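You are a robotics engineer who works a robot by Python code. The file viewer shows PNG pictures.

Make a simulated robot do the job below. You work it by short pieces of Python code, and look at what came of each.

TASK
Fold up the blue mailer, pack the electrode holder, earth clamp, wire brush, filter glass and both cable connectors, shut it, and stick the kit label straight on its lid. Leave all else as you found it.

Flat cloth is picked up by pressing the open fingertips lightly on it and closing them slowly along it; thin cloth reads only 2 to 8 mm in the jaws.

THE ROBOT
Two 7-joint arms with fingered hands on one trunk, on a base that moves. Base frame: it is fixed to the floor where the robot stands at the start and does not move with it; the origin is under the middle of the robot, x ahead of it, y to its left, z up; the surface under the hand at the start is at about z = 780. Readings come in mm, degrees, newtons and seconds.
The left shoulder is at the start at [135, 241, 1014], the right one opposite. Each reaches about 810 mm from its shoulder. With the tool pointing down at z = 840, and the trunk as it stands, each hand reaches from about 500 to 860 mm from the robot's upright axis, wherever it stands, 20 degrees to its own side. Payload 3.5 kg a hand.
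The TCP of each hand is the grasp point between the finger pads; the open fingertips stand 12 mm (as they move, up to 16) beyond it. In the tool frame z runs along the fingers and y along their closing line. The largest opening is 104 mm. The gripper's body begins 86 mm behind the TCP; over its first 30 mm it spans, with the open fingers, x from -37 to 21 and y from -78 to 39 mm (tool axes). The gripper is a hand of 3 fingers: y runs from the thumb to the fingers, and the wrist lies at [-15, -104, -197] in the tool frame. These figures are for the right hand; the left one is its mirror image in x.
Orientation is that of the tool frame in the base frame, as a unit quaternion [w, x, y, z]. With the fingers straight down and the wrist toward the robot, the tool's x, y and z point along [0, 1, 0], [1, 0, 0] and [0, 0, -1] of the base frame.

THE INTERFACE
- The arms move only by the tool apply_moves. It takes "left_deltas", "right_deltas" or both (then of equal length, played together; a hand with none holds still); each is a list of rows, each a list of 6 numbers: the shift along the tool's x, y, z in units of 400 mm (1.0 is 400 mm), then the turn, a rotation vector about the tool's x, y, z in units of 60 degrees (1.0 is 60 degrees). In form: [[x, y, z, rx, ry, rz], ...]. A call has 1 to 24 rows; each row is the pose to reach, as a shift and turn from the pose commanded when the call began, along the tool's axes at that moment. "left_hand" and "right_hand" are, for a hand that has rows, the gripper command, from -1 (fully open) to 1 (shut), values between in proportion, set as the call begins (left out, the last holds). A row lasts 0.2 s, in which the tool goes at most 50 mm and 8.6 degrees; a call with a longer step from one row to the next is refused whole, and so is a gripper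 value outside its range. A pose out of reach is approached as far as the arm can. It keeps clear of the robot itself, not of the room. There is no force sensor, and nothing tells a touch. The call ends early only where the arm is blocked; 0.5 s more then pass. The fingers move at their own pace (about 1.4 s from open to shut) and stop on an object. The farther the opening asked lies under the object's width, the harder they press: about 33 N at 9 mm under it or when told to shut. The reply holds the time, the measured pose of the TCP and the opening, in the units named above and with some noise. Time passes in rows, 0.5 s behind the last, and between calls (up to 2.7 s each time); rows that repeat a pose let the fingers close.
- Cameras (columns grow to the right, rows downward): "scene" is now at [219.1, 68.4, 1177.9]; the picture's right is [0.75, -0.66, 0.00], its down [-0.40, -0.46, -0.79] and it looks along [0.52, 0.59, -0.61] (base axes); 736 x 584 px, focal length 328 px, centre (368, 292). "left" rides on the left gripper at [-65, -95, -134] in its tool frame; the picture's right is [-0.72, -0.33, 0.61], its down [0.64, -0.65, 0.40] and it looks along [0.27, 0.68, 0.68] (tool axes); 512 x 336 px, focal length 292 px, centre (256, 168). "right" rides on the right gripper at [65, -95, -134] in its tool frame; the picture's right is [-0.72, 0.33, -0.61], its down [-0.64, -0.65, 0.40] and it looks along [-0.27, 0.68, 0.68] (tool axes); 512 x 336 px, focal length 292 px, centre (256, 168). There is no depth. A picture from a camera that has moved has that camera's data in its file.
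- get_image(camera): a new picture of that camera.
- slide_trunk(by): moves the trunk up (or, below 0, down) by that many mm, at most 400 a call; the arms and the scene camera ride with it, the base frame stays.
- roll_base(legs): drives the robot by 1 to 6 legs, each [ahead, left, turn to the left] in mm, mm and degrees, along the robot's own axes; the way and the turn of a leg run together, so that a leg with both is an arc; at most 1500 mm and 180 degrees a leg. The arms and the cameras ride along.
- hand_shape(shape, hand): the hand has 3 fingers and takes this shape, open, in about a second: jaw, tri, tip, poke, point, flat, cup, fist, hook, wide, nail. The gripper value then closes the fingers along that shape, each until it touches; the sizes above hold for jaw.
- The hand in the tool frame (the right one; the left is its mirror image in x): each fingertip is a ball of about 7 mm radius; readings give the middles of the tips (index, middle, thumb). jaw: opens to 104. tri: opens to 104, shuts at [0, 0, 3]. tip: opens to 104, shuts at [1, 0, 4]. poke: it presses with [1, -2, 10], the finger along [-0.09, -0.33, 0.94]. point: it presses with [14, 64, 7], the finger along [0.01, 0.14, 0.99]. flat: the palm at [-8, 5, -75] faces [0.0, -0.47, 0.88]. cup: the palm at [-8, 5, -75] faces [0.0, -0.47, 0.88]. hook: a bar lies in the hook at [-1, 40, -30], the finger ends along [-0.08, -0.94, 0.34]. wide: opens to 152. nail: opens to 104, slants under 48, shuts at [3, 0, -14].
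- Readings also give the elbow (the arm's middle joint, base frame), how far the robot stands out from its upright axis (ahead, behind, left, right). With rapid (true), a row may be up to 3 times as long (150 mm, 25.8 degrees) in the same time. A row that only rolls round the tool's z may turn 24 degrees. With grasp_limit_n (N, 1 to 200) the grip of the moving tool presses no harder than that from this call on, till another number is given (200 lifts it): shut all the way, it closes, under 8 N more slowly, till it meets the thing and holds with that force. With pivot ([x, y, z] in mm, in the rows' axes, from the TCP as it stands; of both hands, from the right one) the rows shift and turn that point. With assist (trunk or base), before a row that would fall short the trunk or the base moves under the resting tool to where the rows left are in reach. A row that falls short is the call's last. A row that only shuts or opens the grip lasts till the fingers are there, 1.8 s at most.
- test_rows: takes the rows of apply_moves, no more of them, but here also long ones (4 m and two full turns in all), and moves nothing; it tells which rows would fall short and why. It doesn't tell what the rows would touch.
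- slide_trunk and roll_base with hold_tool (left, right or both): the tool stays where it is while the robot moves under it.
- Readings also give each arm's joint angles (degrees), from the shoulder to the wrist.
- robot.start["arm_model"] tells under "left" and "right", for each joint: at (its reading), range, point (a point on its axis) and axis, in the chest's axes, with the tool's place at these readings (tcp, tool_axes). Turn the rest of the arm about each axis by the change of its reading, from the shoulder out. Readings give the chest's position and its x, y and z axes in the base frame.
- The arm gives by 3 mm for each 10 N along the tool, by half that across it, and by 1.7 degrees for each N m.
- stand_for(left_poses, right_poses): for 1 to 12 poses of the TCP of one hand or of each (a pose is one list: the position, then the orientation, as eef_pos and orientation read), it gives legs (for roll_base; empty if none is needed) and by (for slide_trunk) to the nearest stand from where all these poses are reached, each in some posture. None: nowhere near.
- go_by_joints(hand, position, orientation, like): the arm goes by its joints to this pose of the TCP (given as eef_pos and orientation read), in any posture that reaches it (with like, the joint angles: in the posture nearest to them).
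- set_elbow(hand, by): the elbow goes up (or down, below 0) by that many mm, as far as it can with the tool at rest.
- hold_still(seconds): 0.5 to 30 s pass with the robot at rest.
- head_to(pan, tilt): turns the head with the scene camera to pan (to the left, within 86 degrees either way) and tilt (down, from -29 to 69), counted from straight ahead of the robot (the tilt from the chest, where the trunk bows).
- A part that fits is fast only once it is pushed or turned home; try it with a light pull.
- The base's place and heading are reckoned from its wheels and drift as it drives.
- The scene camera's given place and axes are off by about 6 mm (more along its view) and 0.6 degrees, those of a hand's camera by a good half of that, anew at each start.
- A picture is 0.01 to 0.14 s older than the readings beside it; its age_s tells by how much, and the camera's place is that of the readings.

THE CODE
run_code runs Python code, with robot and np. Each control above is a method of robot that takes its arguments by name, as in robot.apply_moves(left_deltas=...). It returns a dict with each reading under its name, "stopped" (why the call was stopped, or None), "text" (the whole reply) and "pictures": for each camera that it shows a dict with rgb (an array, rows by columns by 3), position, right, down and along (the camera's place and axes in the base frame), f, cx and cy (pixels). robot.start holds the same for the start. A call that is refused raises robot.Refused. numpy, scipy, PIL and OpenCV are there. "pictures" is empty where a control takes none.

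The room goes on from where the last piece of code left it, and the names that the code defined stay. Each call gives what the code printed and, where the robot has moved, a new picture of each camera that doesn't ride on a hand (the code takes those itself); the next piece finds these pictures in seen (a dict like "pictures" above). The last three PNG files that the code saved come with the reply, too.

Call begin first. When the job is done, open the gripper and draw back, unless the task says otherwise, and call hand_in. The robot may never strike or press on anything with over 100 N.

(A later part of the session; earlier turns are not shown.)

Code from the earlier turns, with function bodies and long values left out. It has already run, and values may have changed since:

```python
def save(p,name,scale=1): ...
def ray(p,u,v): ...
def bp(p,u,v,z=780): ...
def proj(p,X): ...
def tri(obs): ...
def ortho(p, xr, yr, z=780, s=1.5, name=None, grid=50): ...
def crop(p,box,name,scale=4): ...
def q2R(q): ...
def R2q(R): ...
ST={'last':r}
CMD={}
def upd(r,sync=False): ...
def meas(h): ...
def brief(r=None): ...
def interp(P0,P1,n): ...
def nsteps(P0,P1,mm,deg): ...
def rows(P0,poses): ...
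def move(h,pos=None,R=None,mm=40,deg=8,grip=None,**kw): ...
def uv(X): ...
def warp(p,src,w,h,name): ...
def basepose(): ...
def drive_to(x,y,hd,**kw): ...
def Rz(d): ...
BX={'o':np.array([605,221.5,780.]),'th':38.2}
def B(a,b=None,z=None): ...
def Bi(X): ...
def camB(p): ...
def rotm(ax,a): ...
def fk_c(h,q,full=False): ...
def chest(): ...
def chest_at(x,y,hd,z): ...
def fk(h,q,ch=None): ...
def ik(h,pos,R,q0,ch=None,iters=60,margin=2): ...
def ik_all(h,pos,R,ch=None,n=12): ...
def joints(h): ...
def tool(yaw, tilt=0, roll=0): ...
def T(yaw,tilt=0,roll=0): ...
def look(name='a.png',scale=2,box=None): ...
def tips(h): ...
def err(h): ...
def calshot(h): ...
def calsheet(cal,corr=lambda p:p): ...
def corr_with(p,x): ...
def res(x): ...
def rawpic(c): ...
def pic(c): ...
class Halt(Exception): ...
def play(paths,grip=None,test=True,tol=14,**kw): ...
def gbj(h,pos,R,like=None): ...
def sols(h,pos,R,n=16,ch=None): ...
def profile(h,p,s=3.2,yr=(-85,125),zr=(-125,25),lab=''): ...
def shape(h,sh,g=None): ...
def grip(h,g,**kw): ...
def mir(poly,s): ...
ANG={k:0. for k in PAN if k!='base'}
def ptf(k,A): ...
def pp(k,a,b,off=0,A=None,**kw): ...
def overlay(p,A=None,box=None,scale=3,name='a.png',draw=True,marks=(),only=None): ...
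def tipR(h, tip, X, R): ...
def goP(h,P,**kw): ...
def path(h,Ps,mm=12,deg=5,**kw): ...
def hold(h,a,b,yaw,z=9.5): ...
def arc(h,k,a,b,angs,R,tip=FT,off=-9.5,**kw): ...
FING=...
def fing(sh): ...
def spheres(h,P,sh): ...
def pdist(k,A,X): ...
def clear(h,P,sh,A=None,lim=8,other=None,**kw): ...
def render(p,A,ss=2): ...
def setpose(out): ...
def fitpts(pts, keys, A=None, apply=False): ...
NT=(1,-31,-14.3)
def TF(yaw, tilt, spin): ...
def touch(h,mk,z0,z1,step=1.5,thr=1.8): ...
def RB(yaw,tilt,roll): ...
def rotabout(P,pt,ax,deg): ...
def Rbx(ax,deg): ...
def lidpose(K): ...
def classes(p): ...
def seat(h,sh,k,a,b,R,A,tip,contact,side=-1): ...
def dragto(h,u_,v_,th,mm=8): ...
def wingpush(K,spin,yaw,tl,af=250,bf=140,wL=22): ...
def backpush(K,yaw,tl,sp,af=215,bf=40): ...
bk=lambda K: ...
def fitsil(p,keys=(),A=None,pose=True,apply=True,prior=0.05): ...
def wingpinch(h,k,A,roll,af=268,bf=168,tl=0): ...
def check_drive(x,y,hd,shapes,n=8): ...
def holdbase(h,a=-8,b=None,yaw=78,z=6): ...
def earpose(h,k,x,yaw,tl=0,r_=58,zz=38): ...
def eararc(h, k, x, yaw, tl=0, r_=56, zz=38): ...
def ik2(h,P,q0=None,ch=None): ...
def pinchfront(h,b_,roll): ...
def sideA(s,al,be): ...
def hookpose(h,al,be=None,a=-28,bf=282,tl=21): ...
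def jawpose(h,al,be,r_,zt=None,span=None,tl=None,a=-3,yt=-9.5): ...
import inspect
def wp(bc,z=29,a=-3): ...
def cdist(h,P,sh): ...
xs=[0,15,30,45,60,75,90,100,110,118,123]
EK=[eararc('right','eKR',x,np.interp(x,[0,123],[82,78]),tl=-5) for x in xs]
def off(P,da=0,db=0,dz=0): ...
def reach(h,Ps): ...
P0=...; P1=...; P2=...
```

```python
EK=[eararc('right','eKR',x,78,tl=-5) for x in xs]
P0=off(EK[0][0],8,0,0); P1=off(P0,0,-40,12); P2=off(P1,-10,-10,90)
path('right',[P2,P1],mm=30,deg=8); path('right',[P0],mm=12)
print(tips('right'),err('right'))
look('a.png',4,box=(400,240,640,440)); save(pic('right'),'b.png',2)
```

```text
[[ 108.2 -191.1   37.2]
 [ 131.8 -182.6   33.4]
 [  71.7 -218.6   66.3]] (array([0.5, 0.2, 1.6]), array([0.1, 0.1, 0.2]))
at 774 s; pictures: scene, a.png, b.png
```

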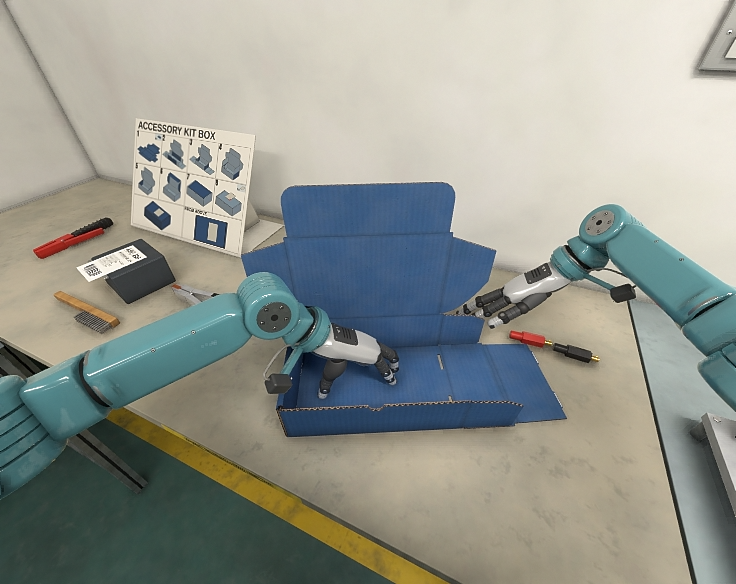

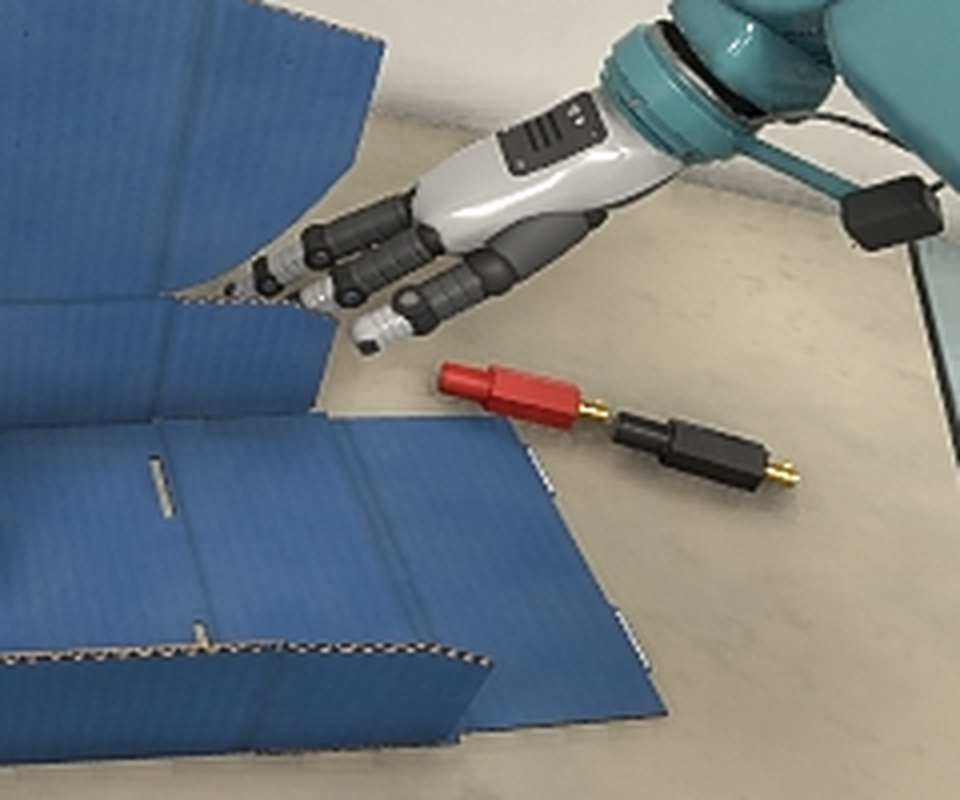

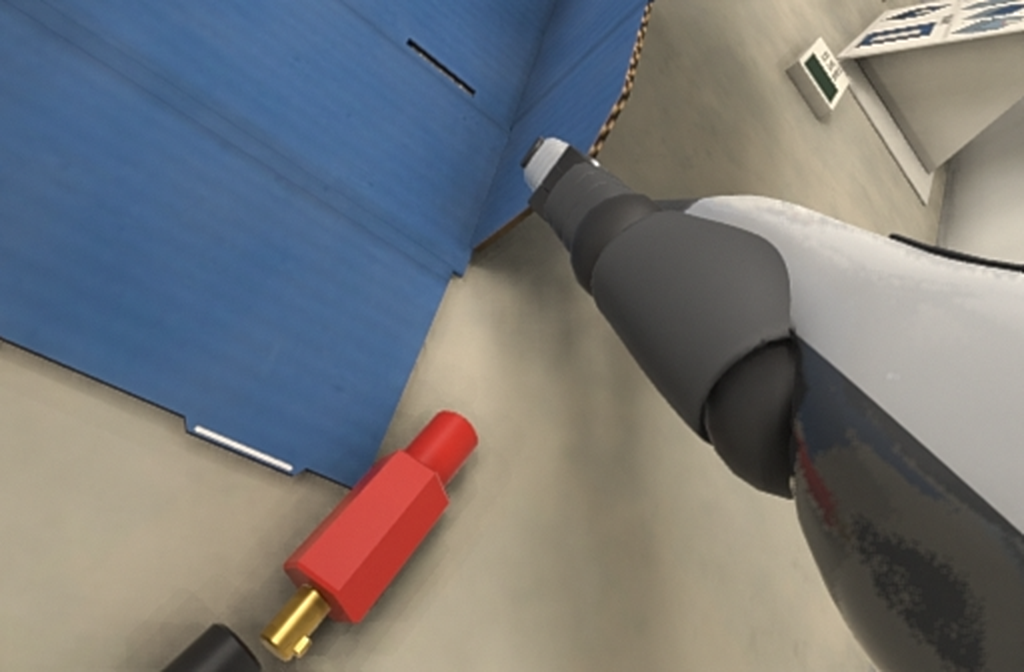

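```python
path('right',[e[0] for e in EK],mm=12,deg=5); upd(robot.hold_still(seconds=0.5)); print(tips('right'),err('right'))
look('a.png',4,box=(380,260,620,450))
path('right',[EK[8][0],EK[6][0],off(EK[6][0],0,-30,5)],mm=14)
p=look('b.png',4,box=(380,260,620,450)); ANG['eKR']=85; fitsil(p,['K','lid','eKR'],dict(ANG),True,False); save(pic('right'),'c.png',2)
```

```text
[[   3.9 -112.4   46.2]
 [  27.6 -109.6   38.8]
 [ -31.5 -144.5   72.5]] (array([-1.1, -0. , -0. ]), array([ 0.2, -0.1,  0.2]))
{'da': -0.3, 'db': 0.1, 'th': 0.1, 'K': 88.8, 'lid': -1.1, 'eKR': 88.4} 1204
at 783 s; pictures: scene, a.png, b.png, c.png
```

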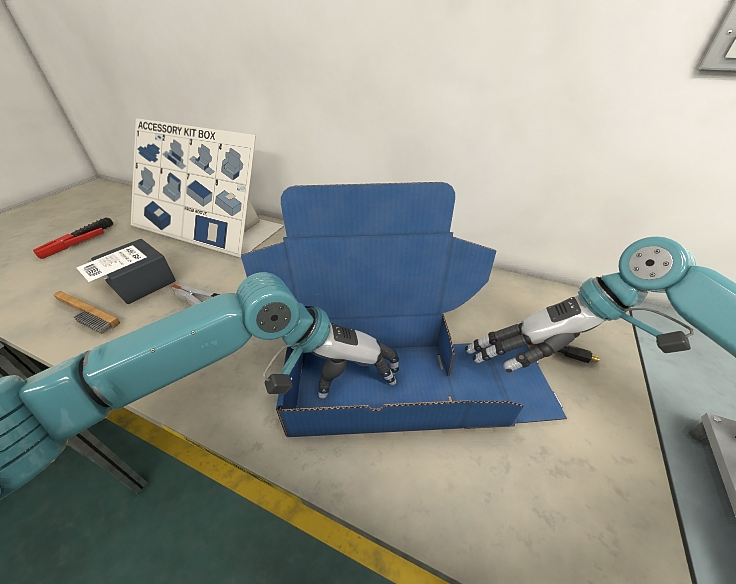

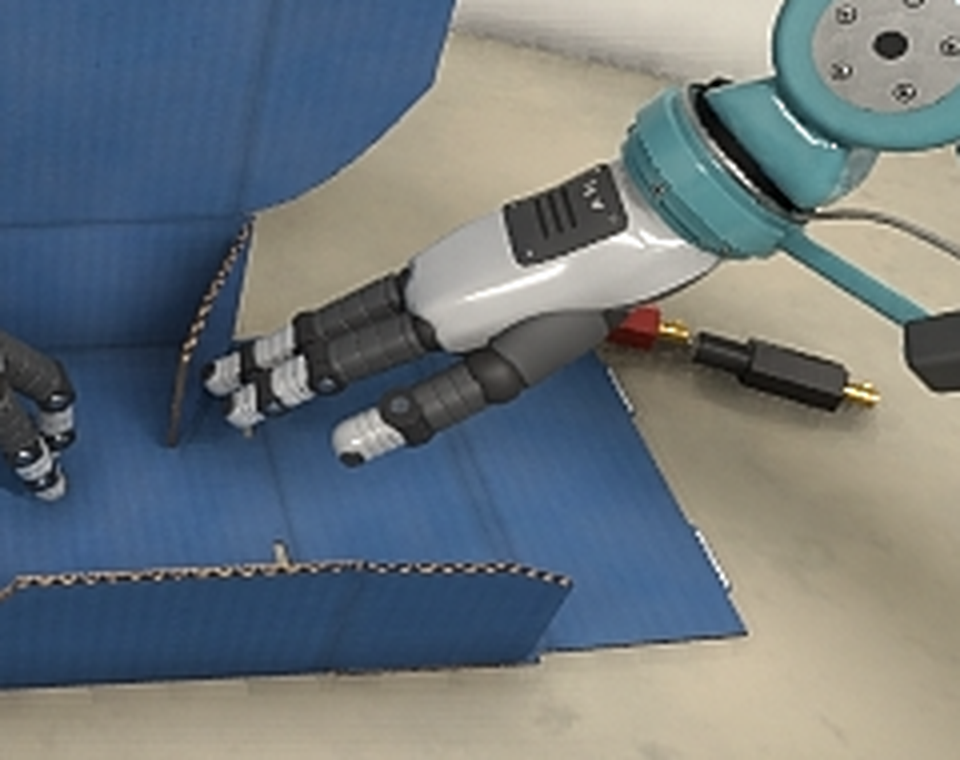

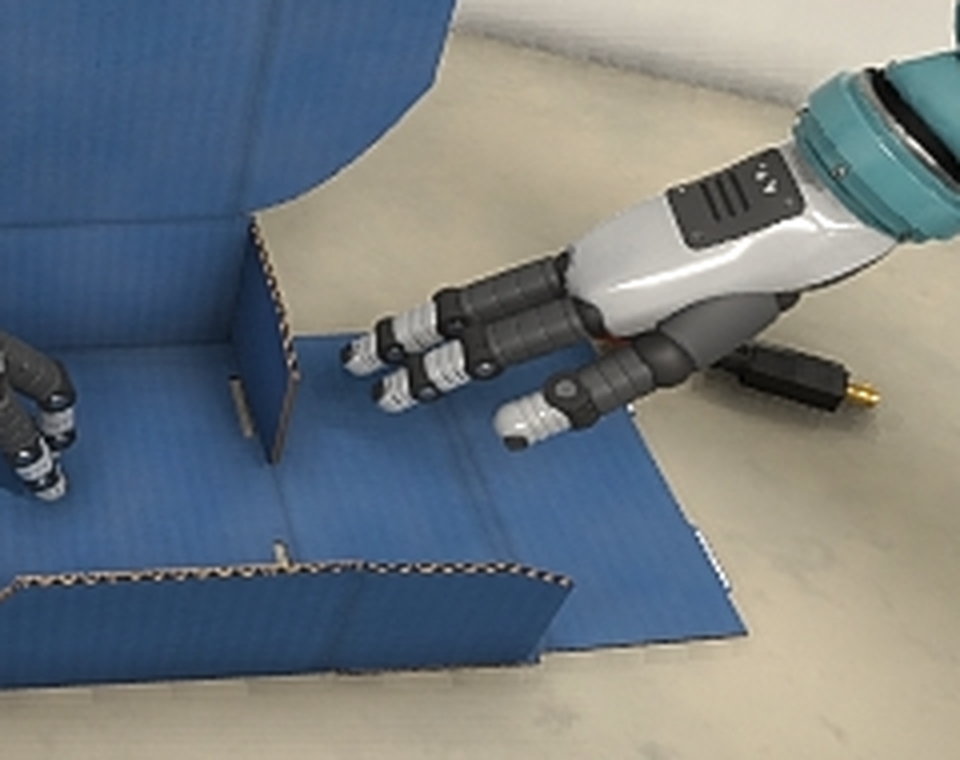

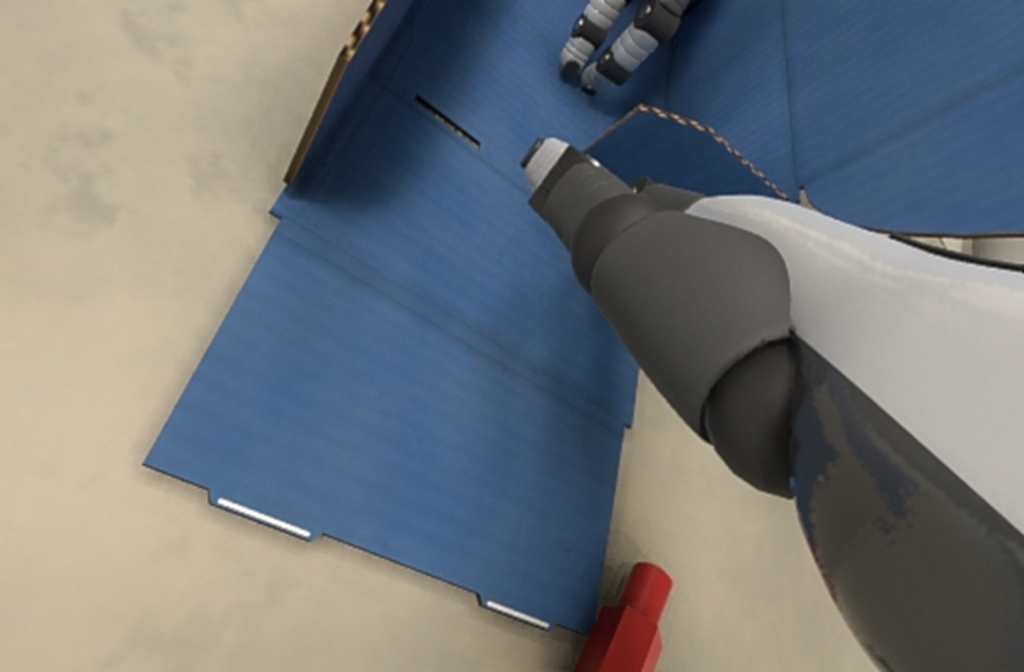

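```python
ANG['eKR']=87
xf=[0,15,30,45,60,75,90,100,110,118,121]
EF=[eararc('right','eFR',x,np.interp(x,[0,118],[74,90]),tl=-5) for x in xf]
for x,e in zip(xf,EF): print(x,e[1:],Bi(e[0][0]).round(),clear('right',e[0],'flat',dict(ANG,eFR=x),other=(CMD['left'],-1)))
P0=off(EF[0][0],-10,0,0); P1=off(P0,-10,-20,85); Pa=off(CMD['right'],0,-25,85)
print(clear('right',P0,'flat',lim=15),'|',clear('right',P1,'flat',lim=15))
print(reach('right',[Pa,P1,P0]+[e[0] for e in EF]))
```

```text
0 ('midT', 'eFR', array([-119., -186.]), 'SR', 30) [-133. -287.   28.] eFR:midT:2
15 ('midT', 'eFR', array([-119., -187.]), 'SR', 29) [-115. -289.   29.] eFR:midT:2
30 ('midT', 'eFR', array([-119., -187.]), 'SR', 30) [ -97. -287.   30.] eFR:midT:2
45 ('midT', 'eFR', array([-119., -187.]), 'SR', 30) [ -80. -281.   30.] eFR:midT:2
60 ('midT', 'eFR', array([-119., -187.]), 'SR', 31) [ -65. -272.   31.] eFR:midT:2
75 ('midT', 'eFR', array([-119., -187.]), 'SR', 31) [ -53. -260.   31.] eFR:midT:2
90 ('midT', 'eFR', array([-119., -189.]), 'eKR', 23) [ -43. -247.   31.] eFR:midT:2
100 ('midT', 'eFR', array([-118., -192.]), 'eKR', 18) [ -36. -236.   30.] eFR:midT:2
110 ('idxT', 'eFR', array([-123., -175.]), 'eKR', 12) [ -28. -224.   28.] eFR:idxT:2
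118 ('idxT', 'eFR', array([-121., -180.]), 'eKR', 8) [ -23. -215.   27.] eFR:idxT:2
121 ('idxT', 'eFR', array([-121., -182.]), 'eKR', 7) [ -22. -211.   26.] eFR:idxT:2
eFR:midT:12 | 
ok
at 786 s; pictures: scene
```

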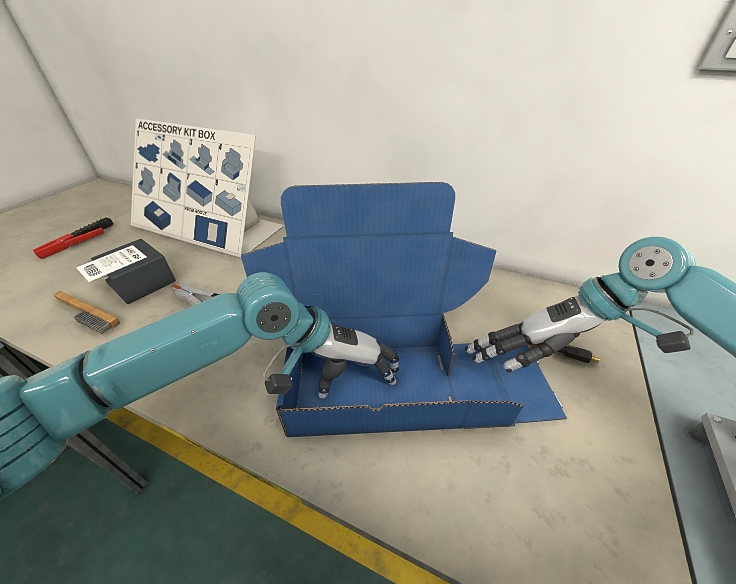

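```python
path('right',[Pa,P1],mm=30,deg=8); path('right',[P0],mm=15)
look('a.png',4,box=(380,260,660,480))
path('right',[e[0] for e in EF],mm=12,deg=5); upd(robot.hold_still(seconds=0.5)); print(tips('right'),err('right'))
look('b.png',4,box=(380,260,660,480))
path('right',[EF[8][0],EF[6][0],off(EF[6][0],0,-30,5),off(EF[6][0],0,-60,100)],mm=14)
p=pic('scene'); ANG['eFR']=86; fitsil(p,['F','K','lid','eKR','eFR'],dict(ANG),True,False); overlay(p,ANG,(380,260,660,480),4,'c.png')
```

```text
[[ -32.  -114.5   42. ]
 [  -9.9 -105.4   35.3]
 [ -61.4 -152.1   67.5]] (array([ 0.9, -0.8, -0.8]), array([-0.2,  0.1, -0.2]))
{'da': -0.0, 'db': 0.1, 'th': 0.0, 'F': 87.5, 'K': 88.5, 'lid': -0.5, 'eKR': 89.2, 'eFR': 86.0} 1126
at 803 s; pictures: scene, a.png, b.png, c.png
```

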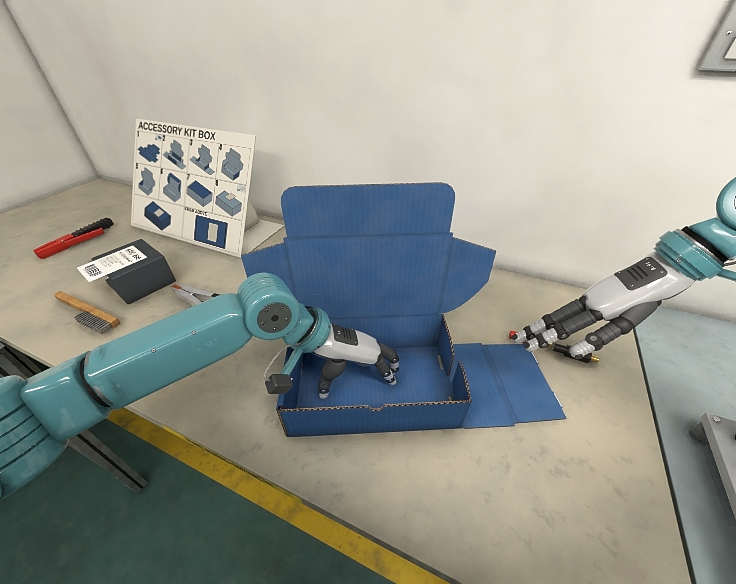

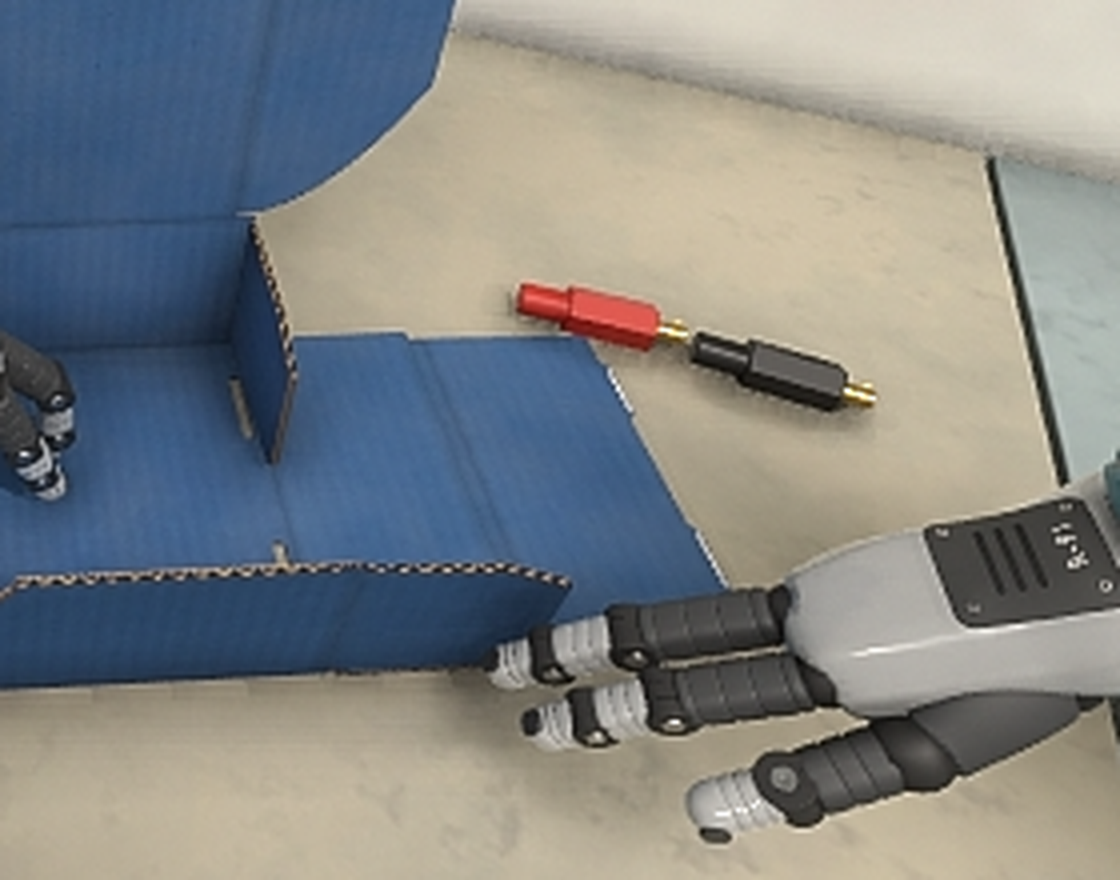

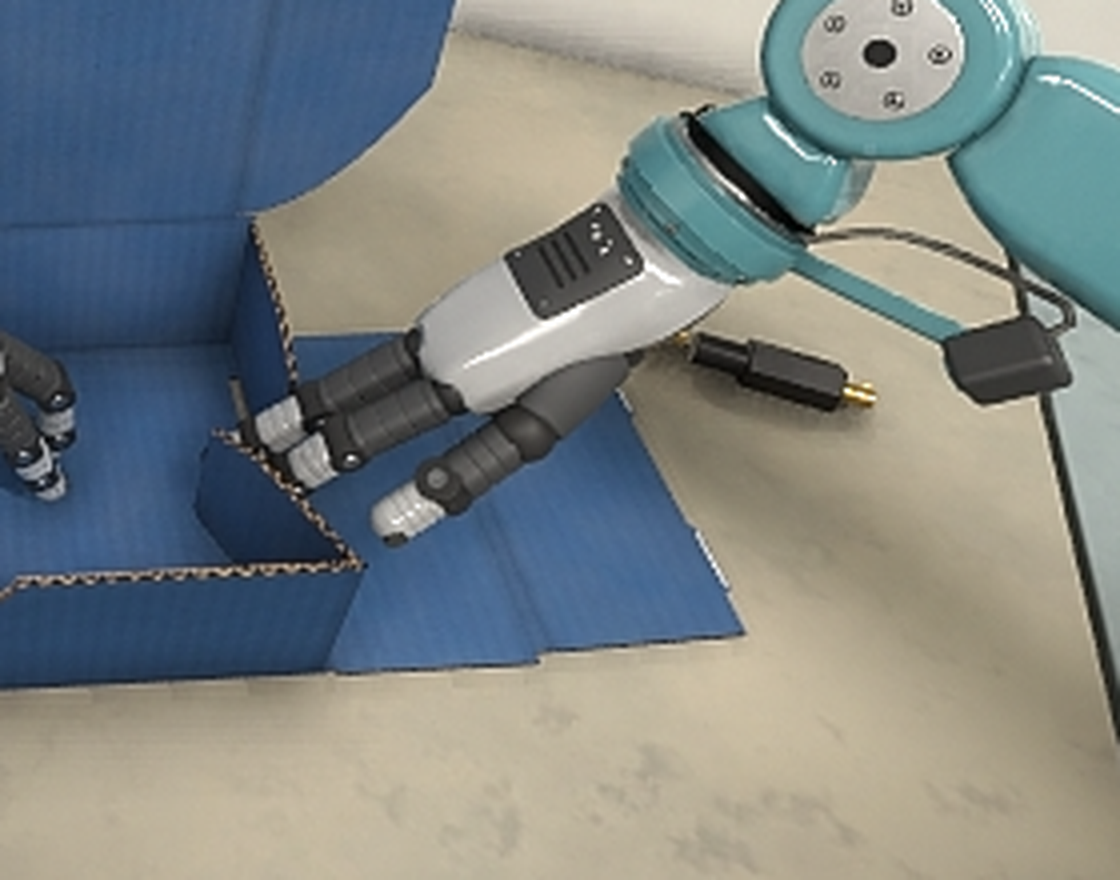

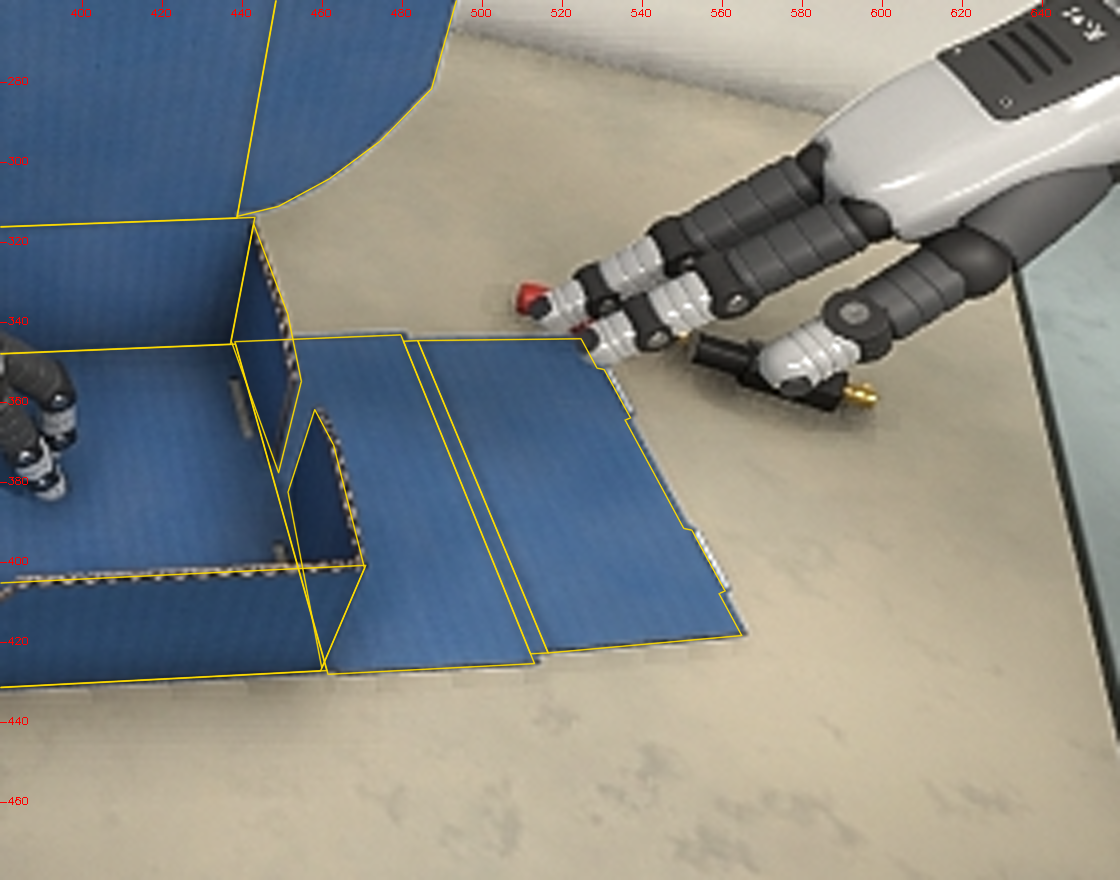

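```python
ANG.update(eKR=88,eFR=86,F=87.5,K=88.5,lid=0)
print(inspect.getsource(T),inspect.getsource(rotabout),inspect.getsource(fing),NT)
for b_ in (-40,0):
  for roll in (-20,0,20):
    R=T(0,-(ANG['F']-90),roll); X=B(pp('F',-138,b_,0))
    up=off(CMD['left'],-10,0,120)
    print(b_,roll,(R[:,2]@Rz(BX['th'])).round(2),reach('left',[up,(X+[0,0,75],R),(X,R),(X+[0,0,30],R)])[:150],'|',clear('left',(X,R),0.2,lim=15))
```

```text
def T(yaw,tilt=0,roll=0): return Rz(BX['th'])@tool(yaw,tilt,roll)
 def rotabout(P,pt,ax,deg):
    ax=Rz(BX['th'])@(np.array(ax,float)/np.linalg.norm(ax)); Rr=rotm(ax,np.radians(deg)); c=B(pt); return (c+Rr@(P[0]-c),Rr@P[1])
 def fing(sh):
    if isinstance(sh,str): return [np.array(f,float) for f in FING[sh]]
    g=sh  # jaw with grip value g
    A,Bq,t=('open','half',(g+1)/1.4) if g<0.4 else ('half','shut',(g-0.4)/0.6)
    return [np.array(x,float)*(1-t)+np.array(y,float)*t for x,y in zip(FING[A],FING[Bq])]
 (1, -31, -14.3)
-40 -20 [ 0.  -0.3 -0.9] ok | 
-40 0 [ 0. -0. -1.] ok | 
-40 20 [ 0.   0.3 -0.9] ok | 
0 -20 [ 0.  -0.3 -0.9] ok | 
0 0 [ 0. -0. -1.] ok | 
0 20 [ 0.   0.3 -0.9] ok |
at 803 s; pictures: scene
```

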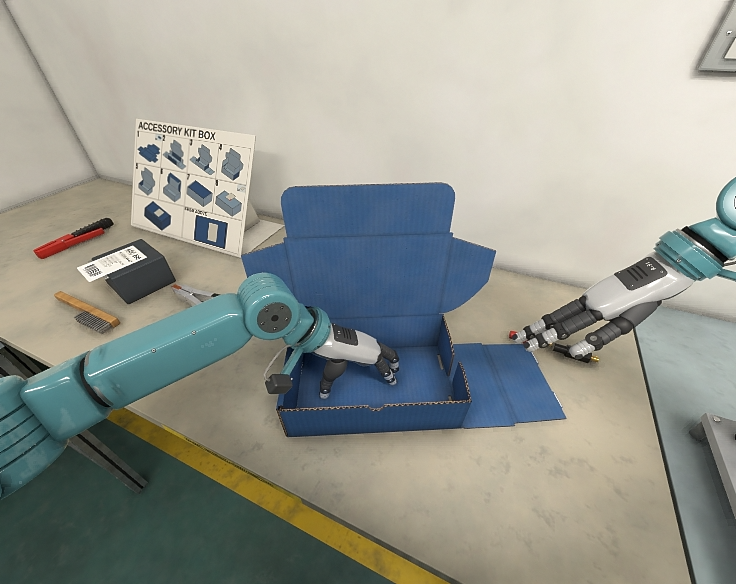

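```python
shape('right','nail',0.1)
Ph=tipR('right',NT,np.array([-42,-345,60.]),T(85,20))
print(reach('right',[off(Ph,0,0,60),Ph]))
path('right',[off(Ph,0,0,70)],mm=30,deg=8)
path('left',[off(CMD['left'],0,0,25)],mm=8); path('left',[off(CMD['left'],-10,0,100)],mm=25)
Pp=pinchfront('left',-40,-20)
look('a.png',2)
```

```text
ok
[[-79.8 -46.1  57.4]
 [-80.7 -31.4  50.9]
 [-91.5 -40.6  55.6]] (array([-0.7, -0.1, -0. ]), array([-0.,  0.,  0.]))
at 817 s; pictures: scene, a.png
```

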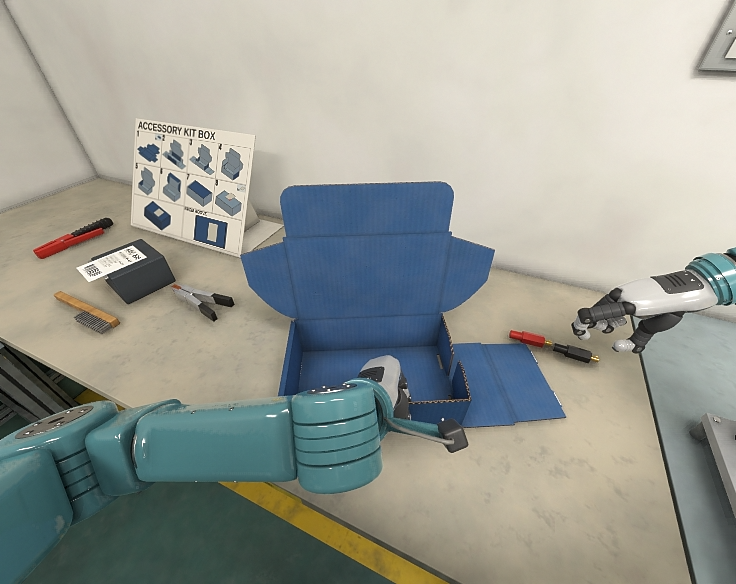

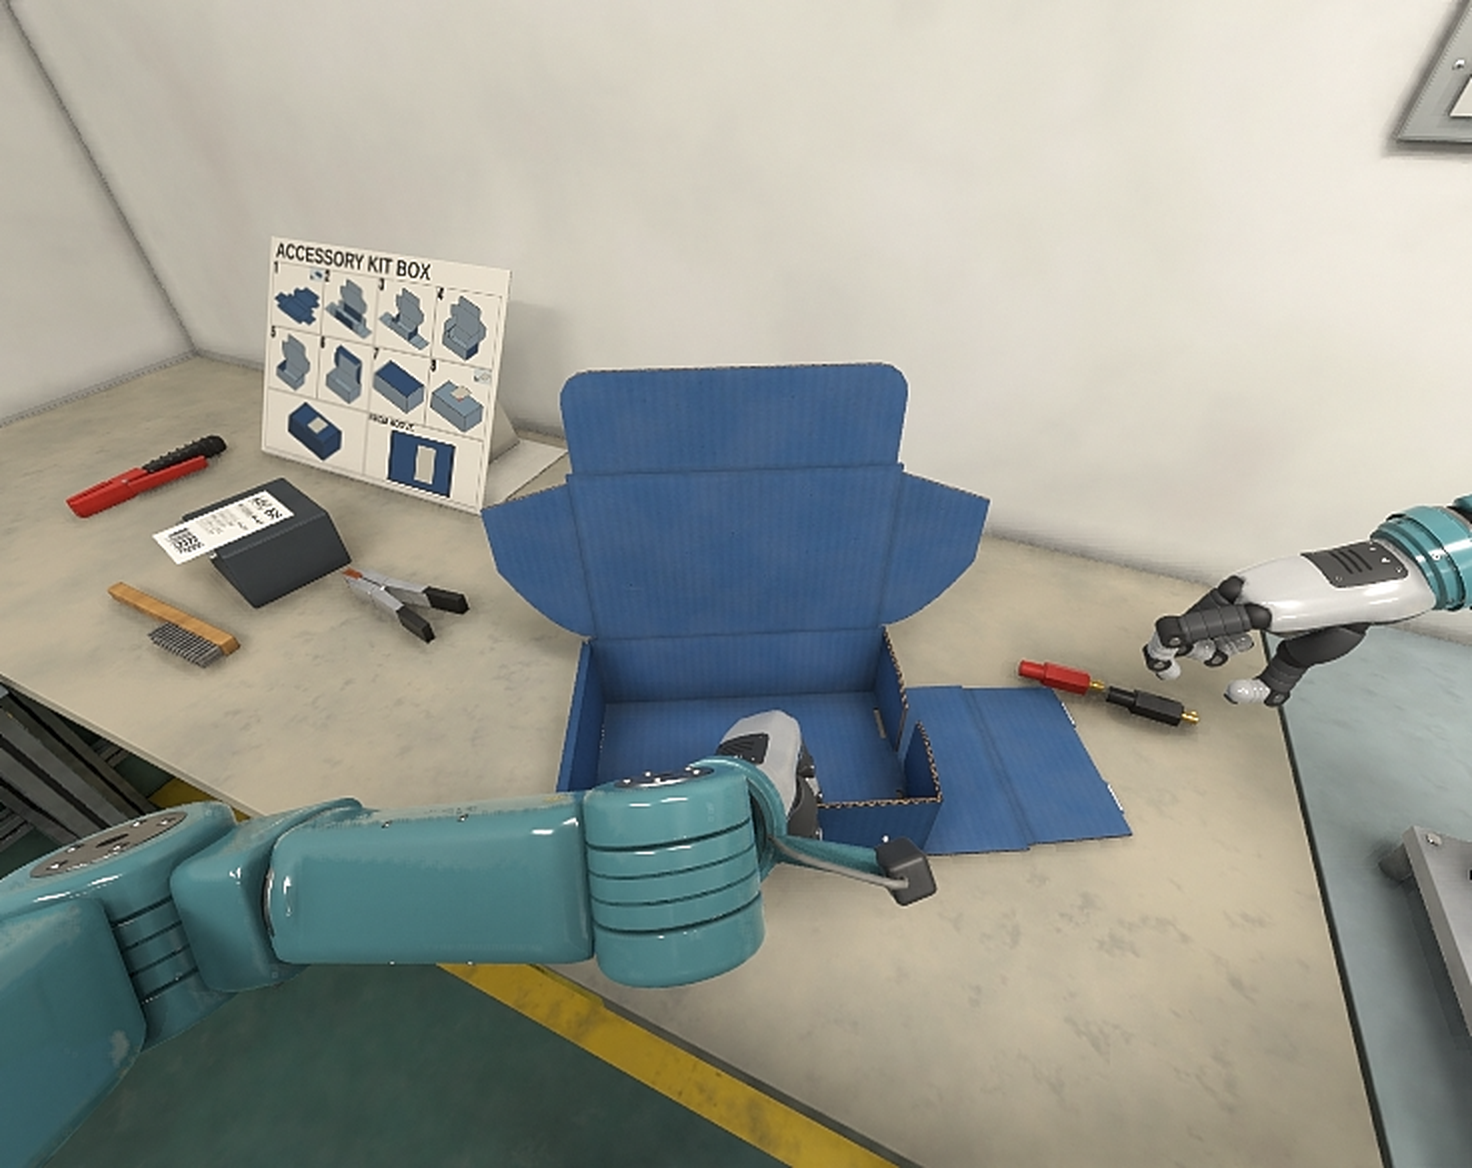

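```python
path('left',[off(CMD['left'],-12,8,0)],mm=5)
p=pic('scene'); fitsil(p,['lid'],dict(ANG),True,True); print(BX)
Pp=CMD['left']
def tiltP(roll,pitch): return rotabout(rotabout(Pp,np.array([0,135,0.]),[1,0,0],-roll),np.array([83,0,0.]),[0,1,0],pitch)
path('right',[tipR('right',NT,np.array([-42,-330,45.]),T(85,20))],mm=25)
path('left',[tiltP(1.5,1.5),tiltP(3.2,3)],mm=4,deg=1); upd(robot.hold_still(seconds=0.5))
p=pic('scene'); print(fitsil(p,['roll','pitch','SR','dz'],dict(ANG),True,False)); crop(p,(380,260,660,480),'a.png',4); save(pic('right'),'b.png',2); print(err('left'))
```

```text
{'da': -10.4, 'db': 6.9, 'th': -1.4, 'lid': -1.1} 870
{'o': array([596.1, 304.1, 780. ]), 'th': 50.300000000000004}
{'da': -2.6, 'db': 6.3, 'th': 1.1, 'roll': -0.7, 'pitch': 6.1, 'SR': 0.8, 'dz': 8.1} 1301
{'da': -2.6, 'db': 6.3, 'th': 1.1, 'roll': -0.7, 'pitch': 6.1, 'SR': 0.8, 'dz': 8.1}
(array([-1.2, -0.2,  2.1]), array([-0. ,  0.1, -0.3]))
at 821 s; pictures: scene, a.png, b.png
```

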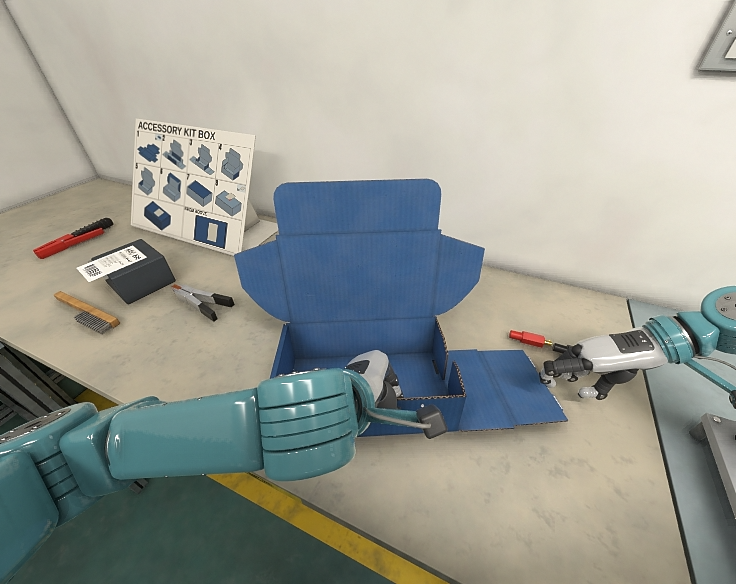

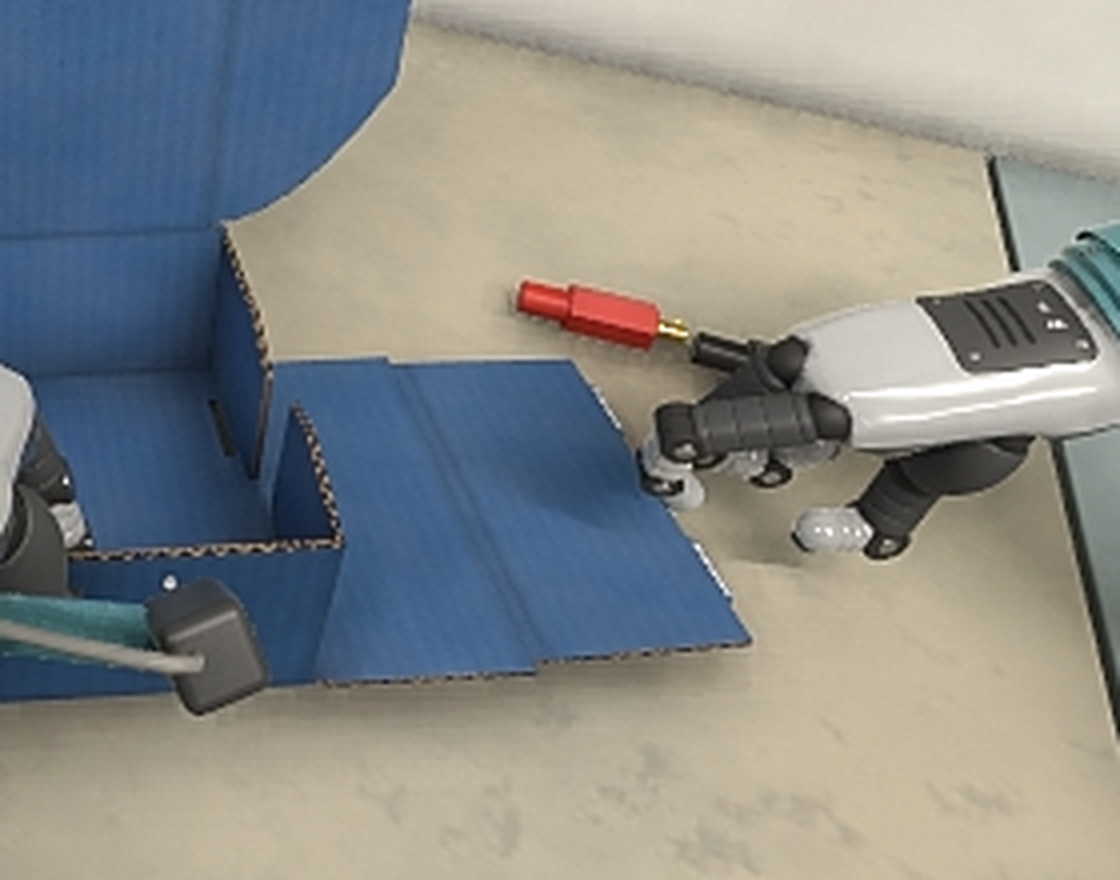

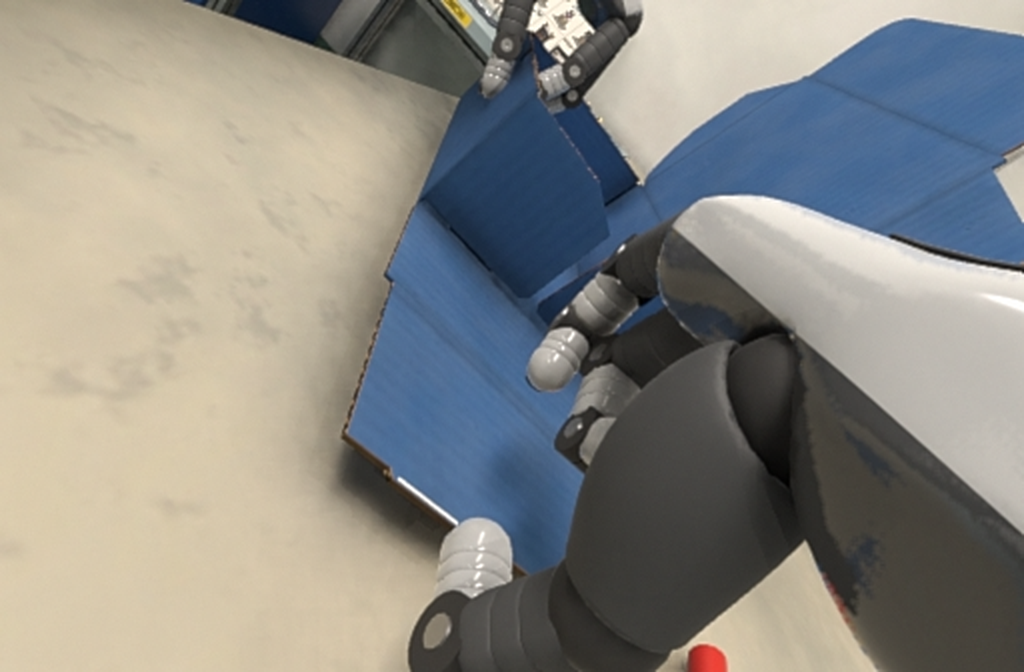

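```python
path('left',[tiltP(4.0,4.5),tiltP(4.5,5.5)],mm=4,deg=1); upd(robot.hold_still(seconds=0.5))
ps=pic('scene'); pr=pic('right'); o=fitsil(ps,['roll','pitch','SR','dz'],dict(ANG,pitch=8,dz=10),True,False); A=dict(ANG,**o)
print([pp('IR',a,-300,-3,A=A).round(1) for a in (-78,-42,0,78)])
crop(ps,(500,360,620,450),'a.png',8); overlay(pr,A,(100,100,356,336),4,'b.png')
```

```text
{'da': -4.8, 'db': 8.7, 'th': 2.6, 'roll': -1.0, 'pitch': 10.5, 'SR': 0.7, 'dz': 14.1} 1151
[array([ -68.2, -294.3,   31.7]), array([ -32.8, -292.8,   25.1]), array([   8.4, -291. ,   17.4]), array([  85. , -287.7,    3.1])]
at 823 s; pictures: scene, a.png, b.png
```

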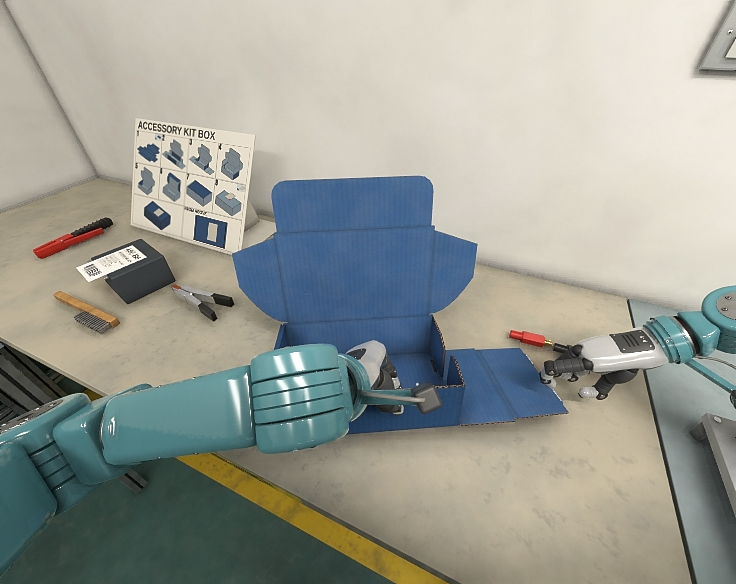

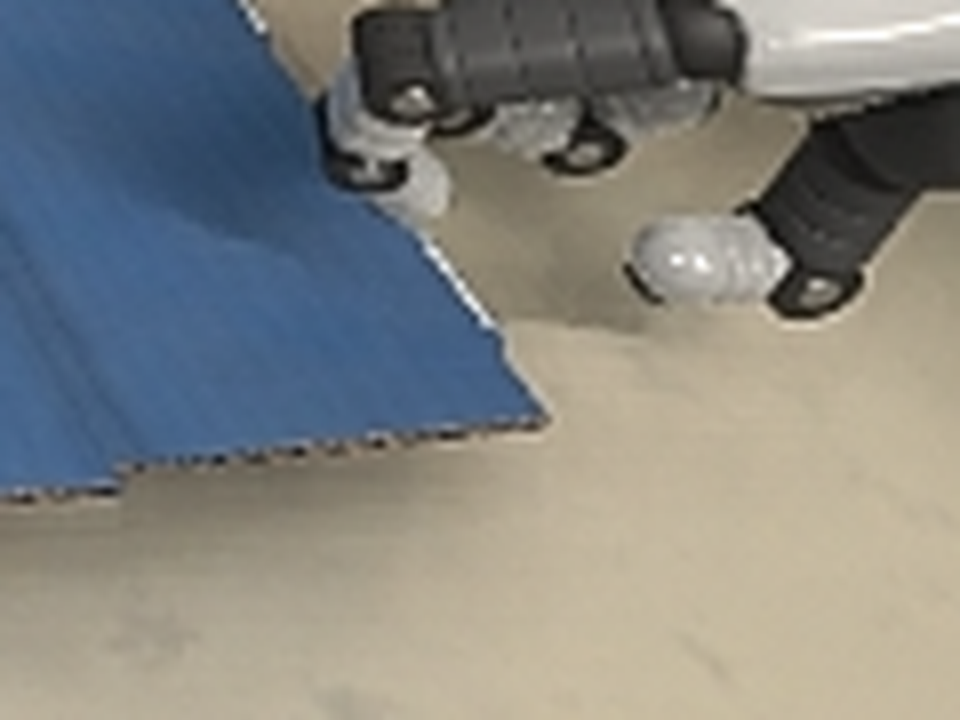

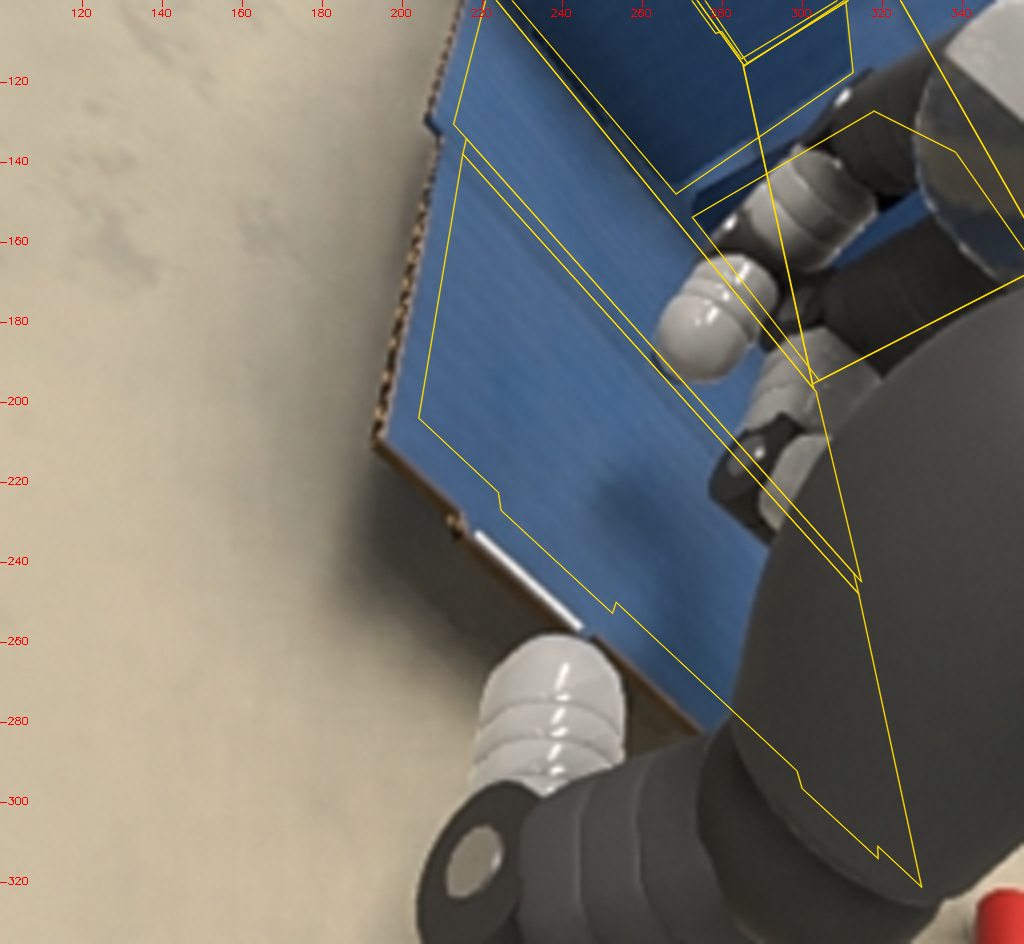

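```python
X,res=tri([(ps,500+549/8,360+420/8),(pr,100+376/4,100+440/4)]); print(Bi(X).round(1),res)
X,res=tri([(ps,500+120/8,360+487/8),(pr,100+428/4,100+122/4)]); print(Bi(X).round(1),res)
print(tips('right'))
for t in tips('right'): print(np.round(proj(ps,B(t)),1),np.round(proj(pr,B(t)),1))
```

```text
[ -66.8 -298.4   31. ] [2.1 2.1]
[ -78.7 -212.3   33.1] [2.1 2.1]
[[ -35.7 -273.5   64.8]
 [ -29.5 -317.4   84.3]
 [ -40.8 -330.9   44.7]]
[551.4 383.3] [277.7 182.8]
[583.7 371.3] [318.3 218.6]
[585.2 392.9] [243.6 268.6]
at 823 s; pictures: none, as the robot has not moved
```

```python
X,res=tri([(ps,500+815/8,360+290/8),(pr,100+475/4,100+860/4)]); print(Bi(X).round(1),res, ((X-meas('right')[0])@meas('right')[1]).round(1))
X,res=tri([(ps,500+680/8,360+260/8),(pr,100+550/4,100+700/4)]); print(Bi(X).round(1),res, ((X-meas('right')[0])@meas('right')[1]).round(1))
print(FING.keys(), ST['last']['right_fingertips'])
for tl in (20,23,26): 
    P=tipR('right',NT,np.array([-42,-314,13.5]),T(85,tl)); print(tl,[Bi(P[0]+P[1]@np.array(t)).round(1) for t in ST['last']['right_fingertips']])
```

```text
[ -46.5 -355.6   40.6] [1.5 1.5] [  4.5 -55.9 -19.6]
[ -39.8 -332.7   41.5] [1.4 1.4] [ -0.2 -33.6 -12.4]
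dict_keys(['open', 'half', 'shut', 'nail', 'poke', 'point', 'flat']) [[0.7, 30.2, -13.9], [-9.2, -3.7, -47.1], [0.9, -30.9, -14.8]]
20 [array([ -36.7, -256.6,   34.1]), array([ -30.6, -300.5,   53.7]), array([ -41.9, -314.1,   14. ])]
23 [array([ -36.8, -257.7,   37. ]), array([ -30.8, -302.6,   54.4]), array([ -41.9, -314.1,   14. ])]
26 [array([ -36.9, -259.1,   40. ]), array([ -31. , -304.8,   54.9]), array([ -41.9, -314.1,   14. ])]
at 823 s; pictures: none, as the robot has not moved
```

```python
hk=lambda a,b,z,tl=23: tipR('right',NT,np.array([a,b,z],float),T(85,tl))
path('right',[hk(-42,-319,30),hk(-42,-317,14.5)],mm=6); print(tips('right'),err('right'))
save(pic('right'),'a.png',2)
path('right',[hk(-42,-280,14.5)],mm=6); print(tips('right'),err('right'))
save(pic('right'),'b.png',2); look('c.png',5,box=(440,320,660,470))
```

```text
[[ -36.2 -260.4   36.1]
 [ -30.  -305.3   53.2]
 [ -40.9 -316.7   12.8]] (array([ 0.8,  0.4, -2. ]), array([ 0.2, -0.1,  0.3]))
[[ -35.9 -224.8   37.1]
 [ -29.9 -269.6   54.4]
 [ -40.2 -281.2   12.6]] (array([ 1. , -1. , -0.9]), array([-0. , -0.3,  0.1]))
at 826 s; pictures: scene, a.png, b.png, c.png
```

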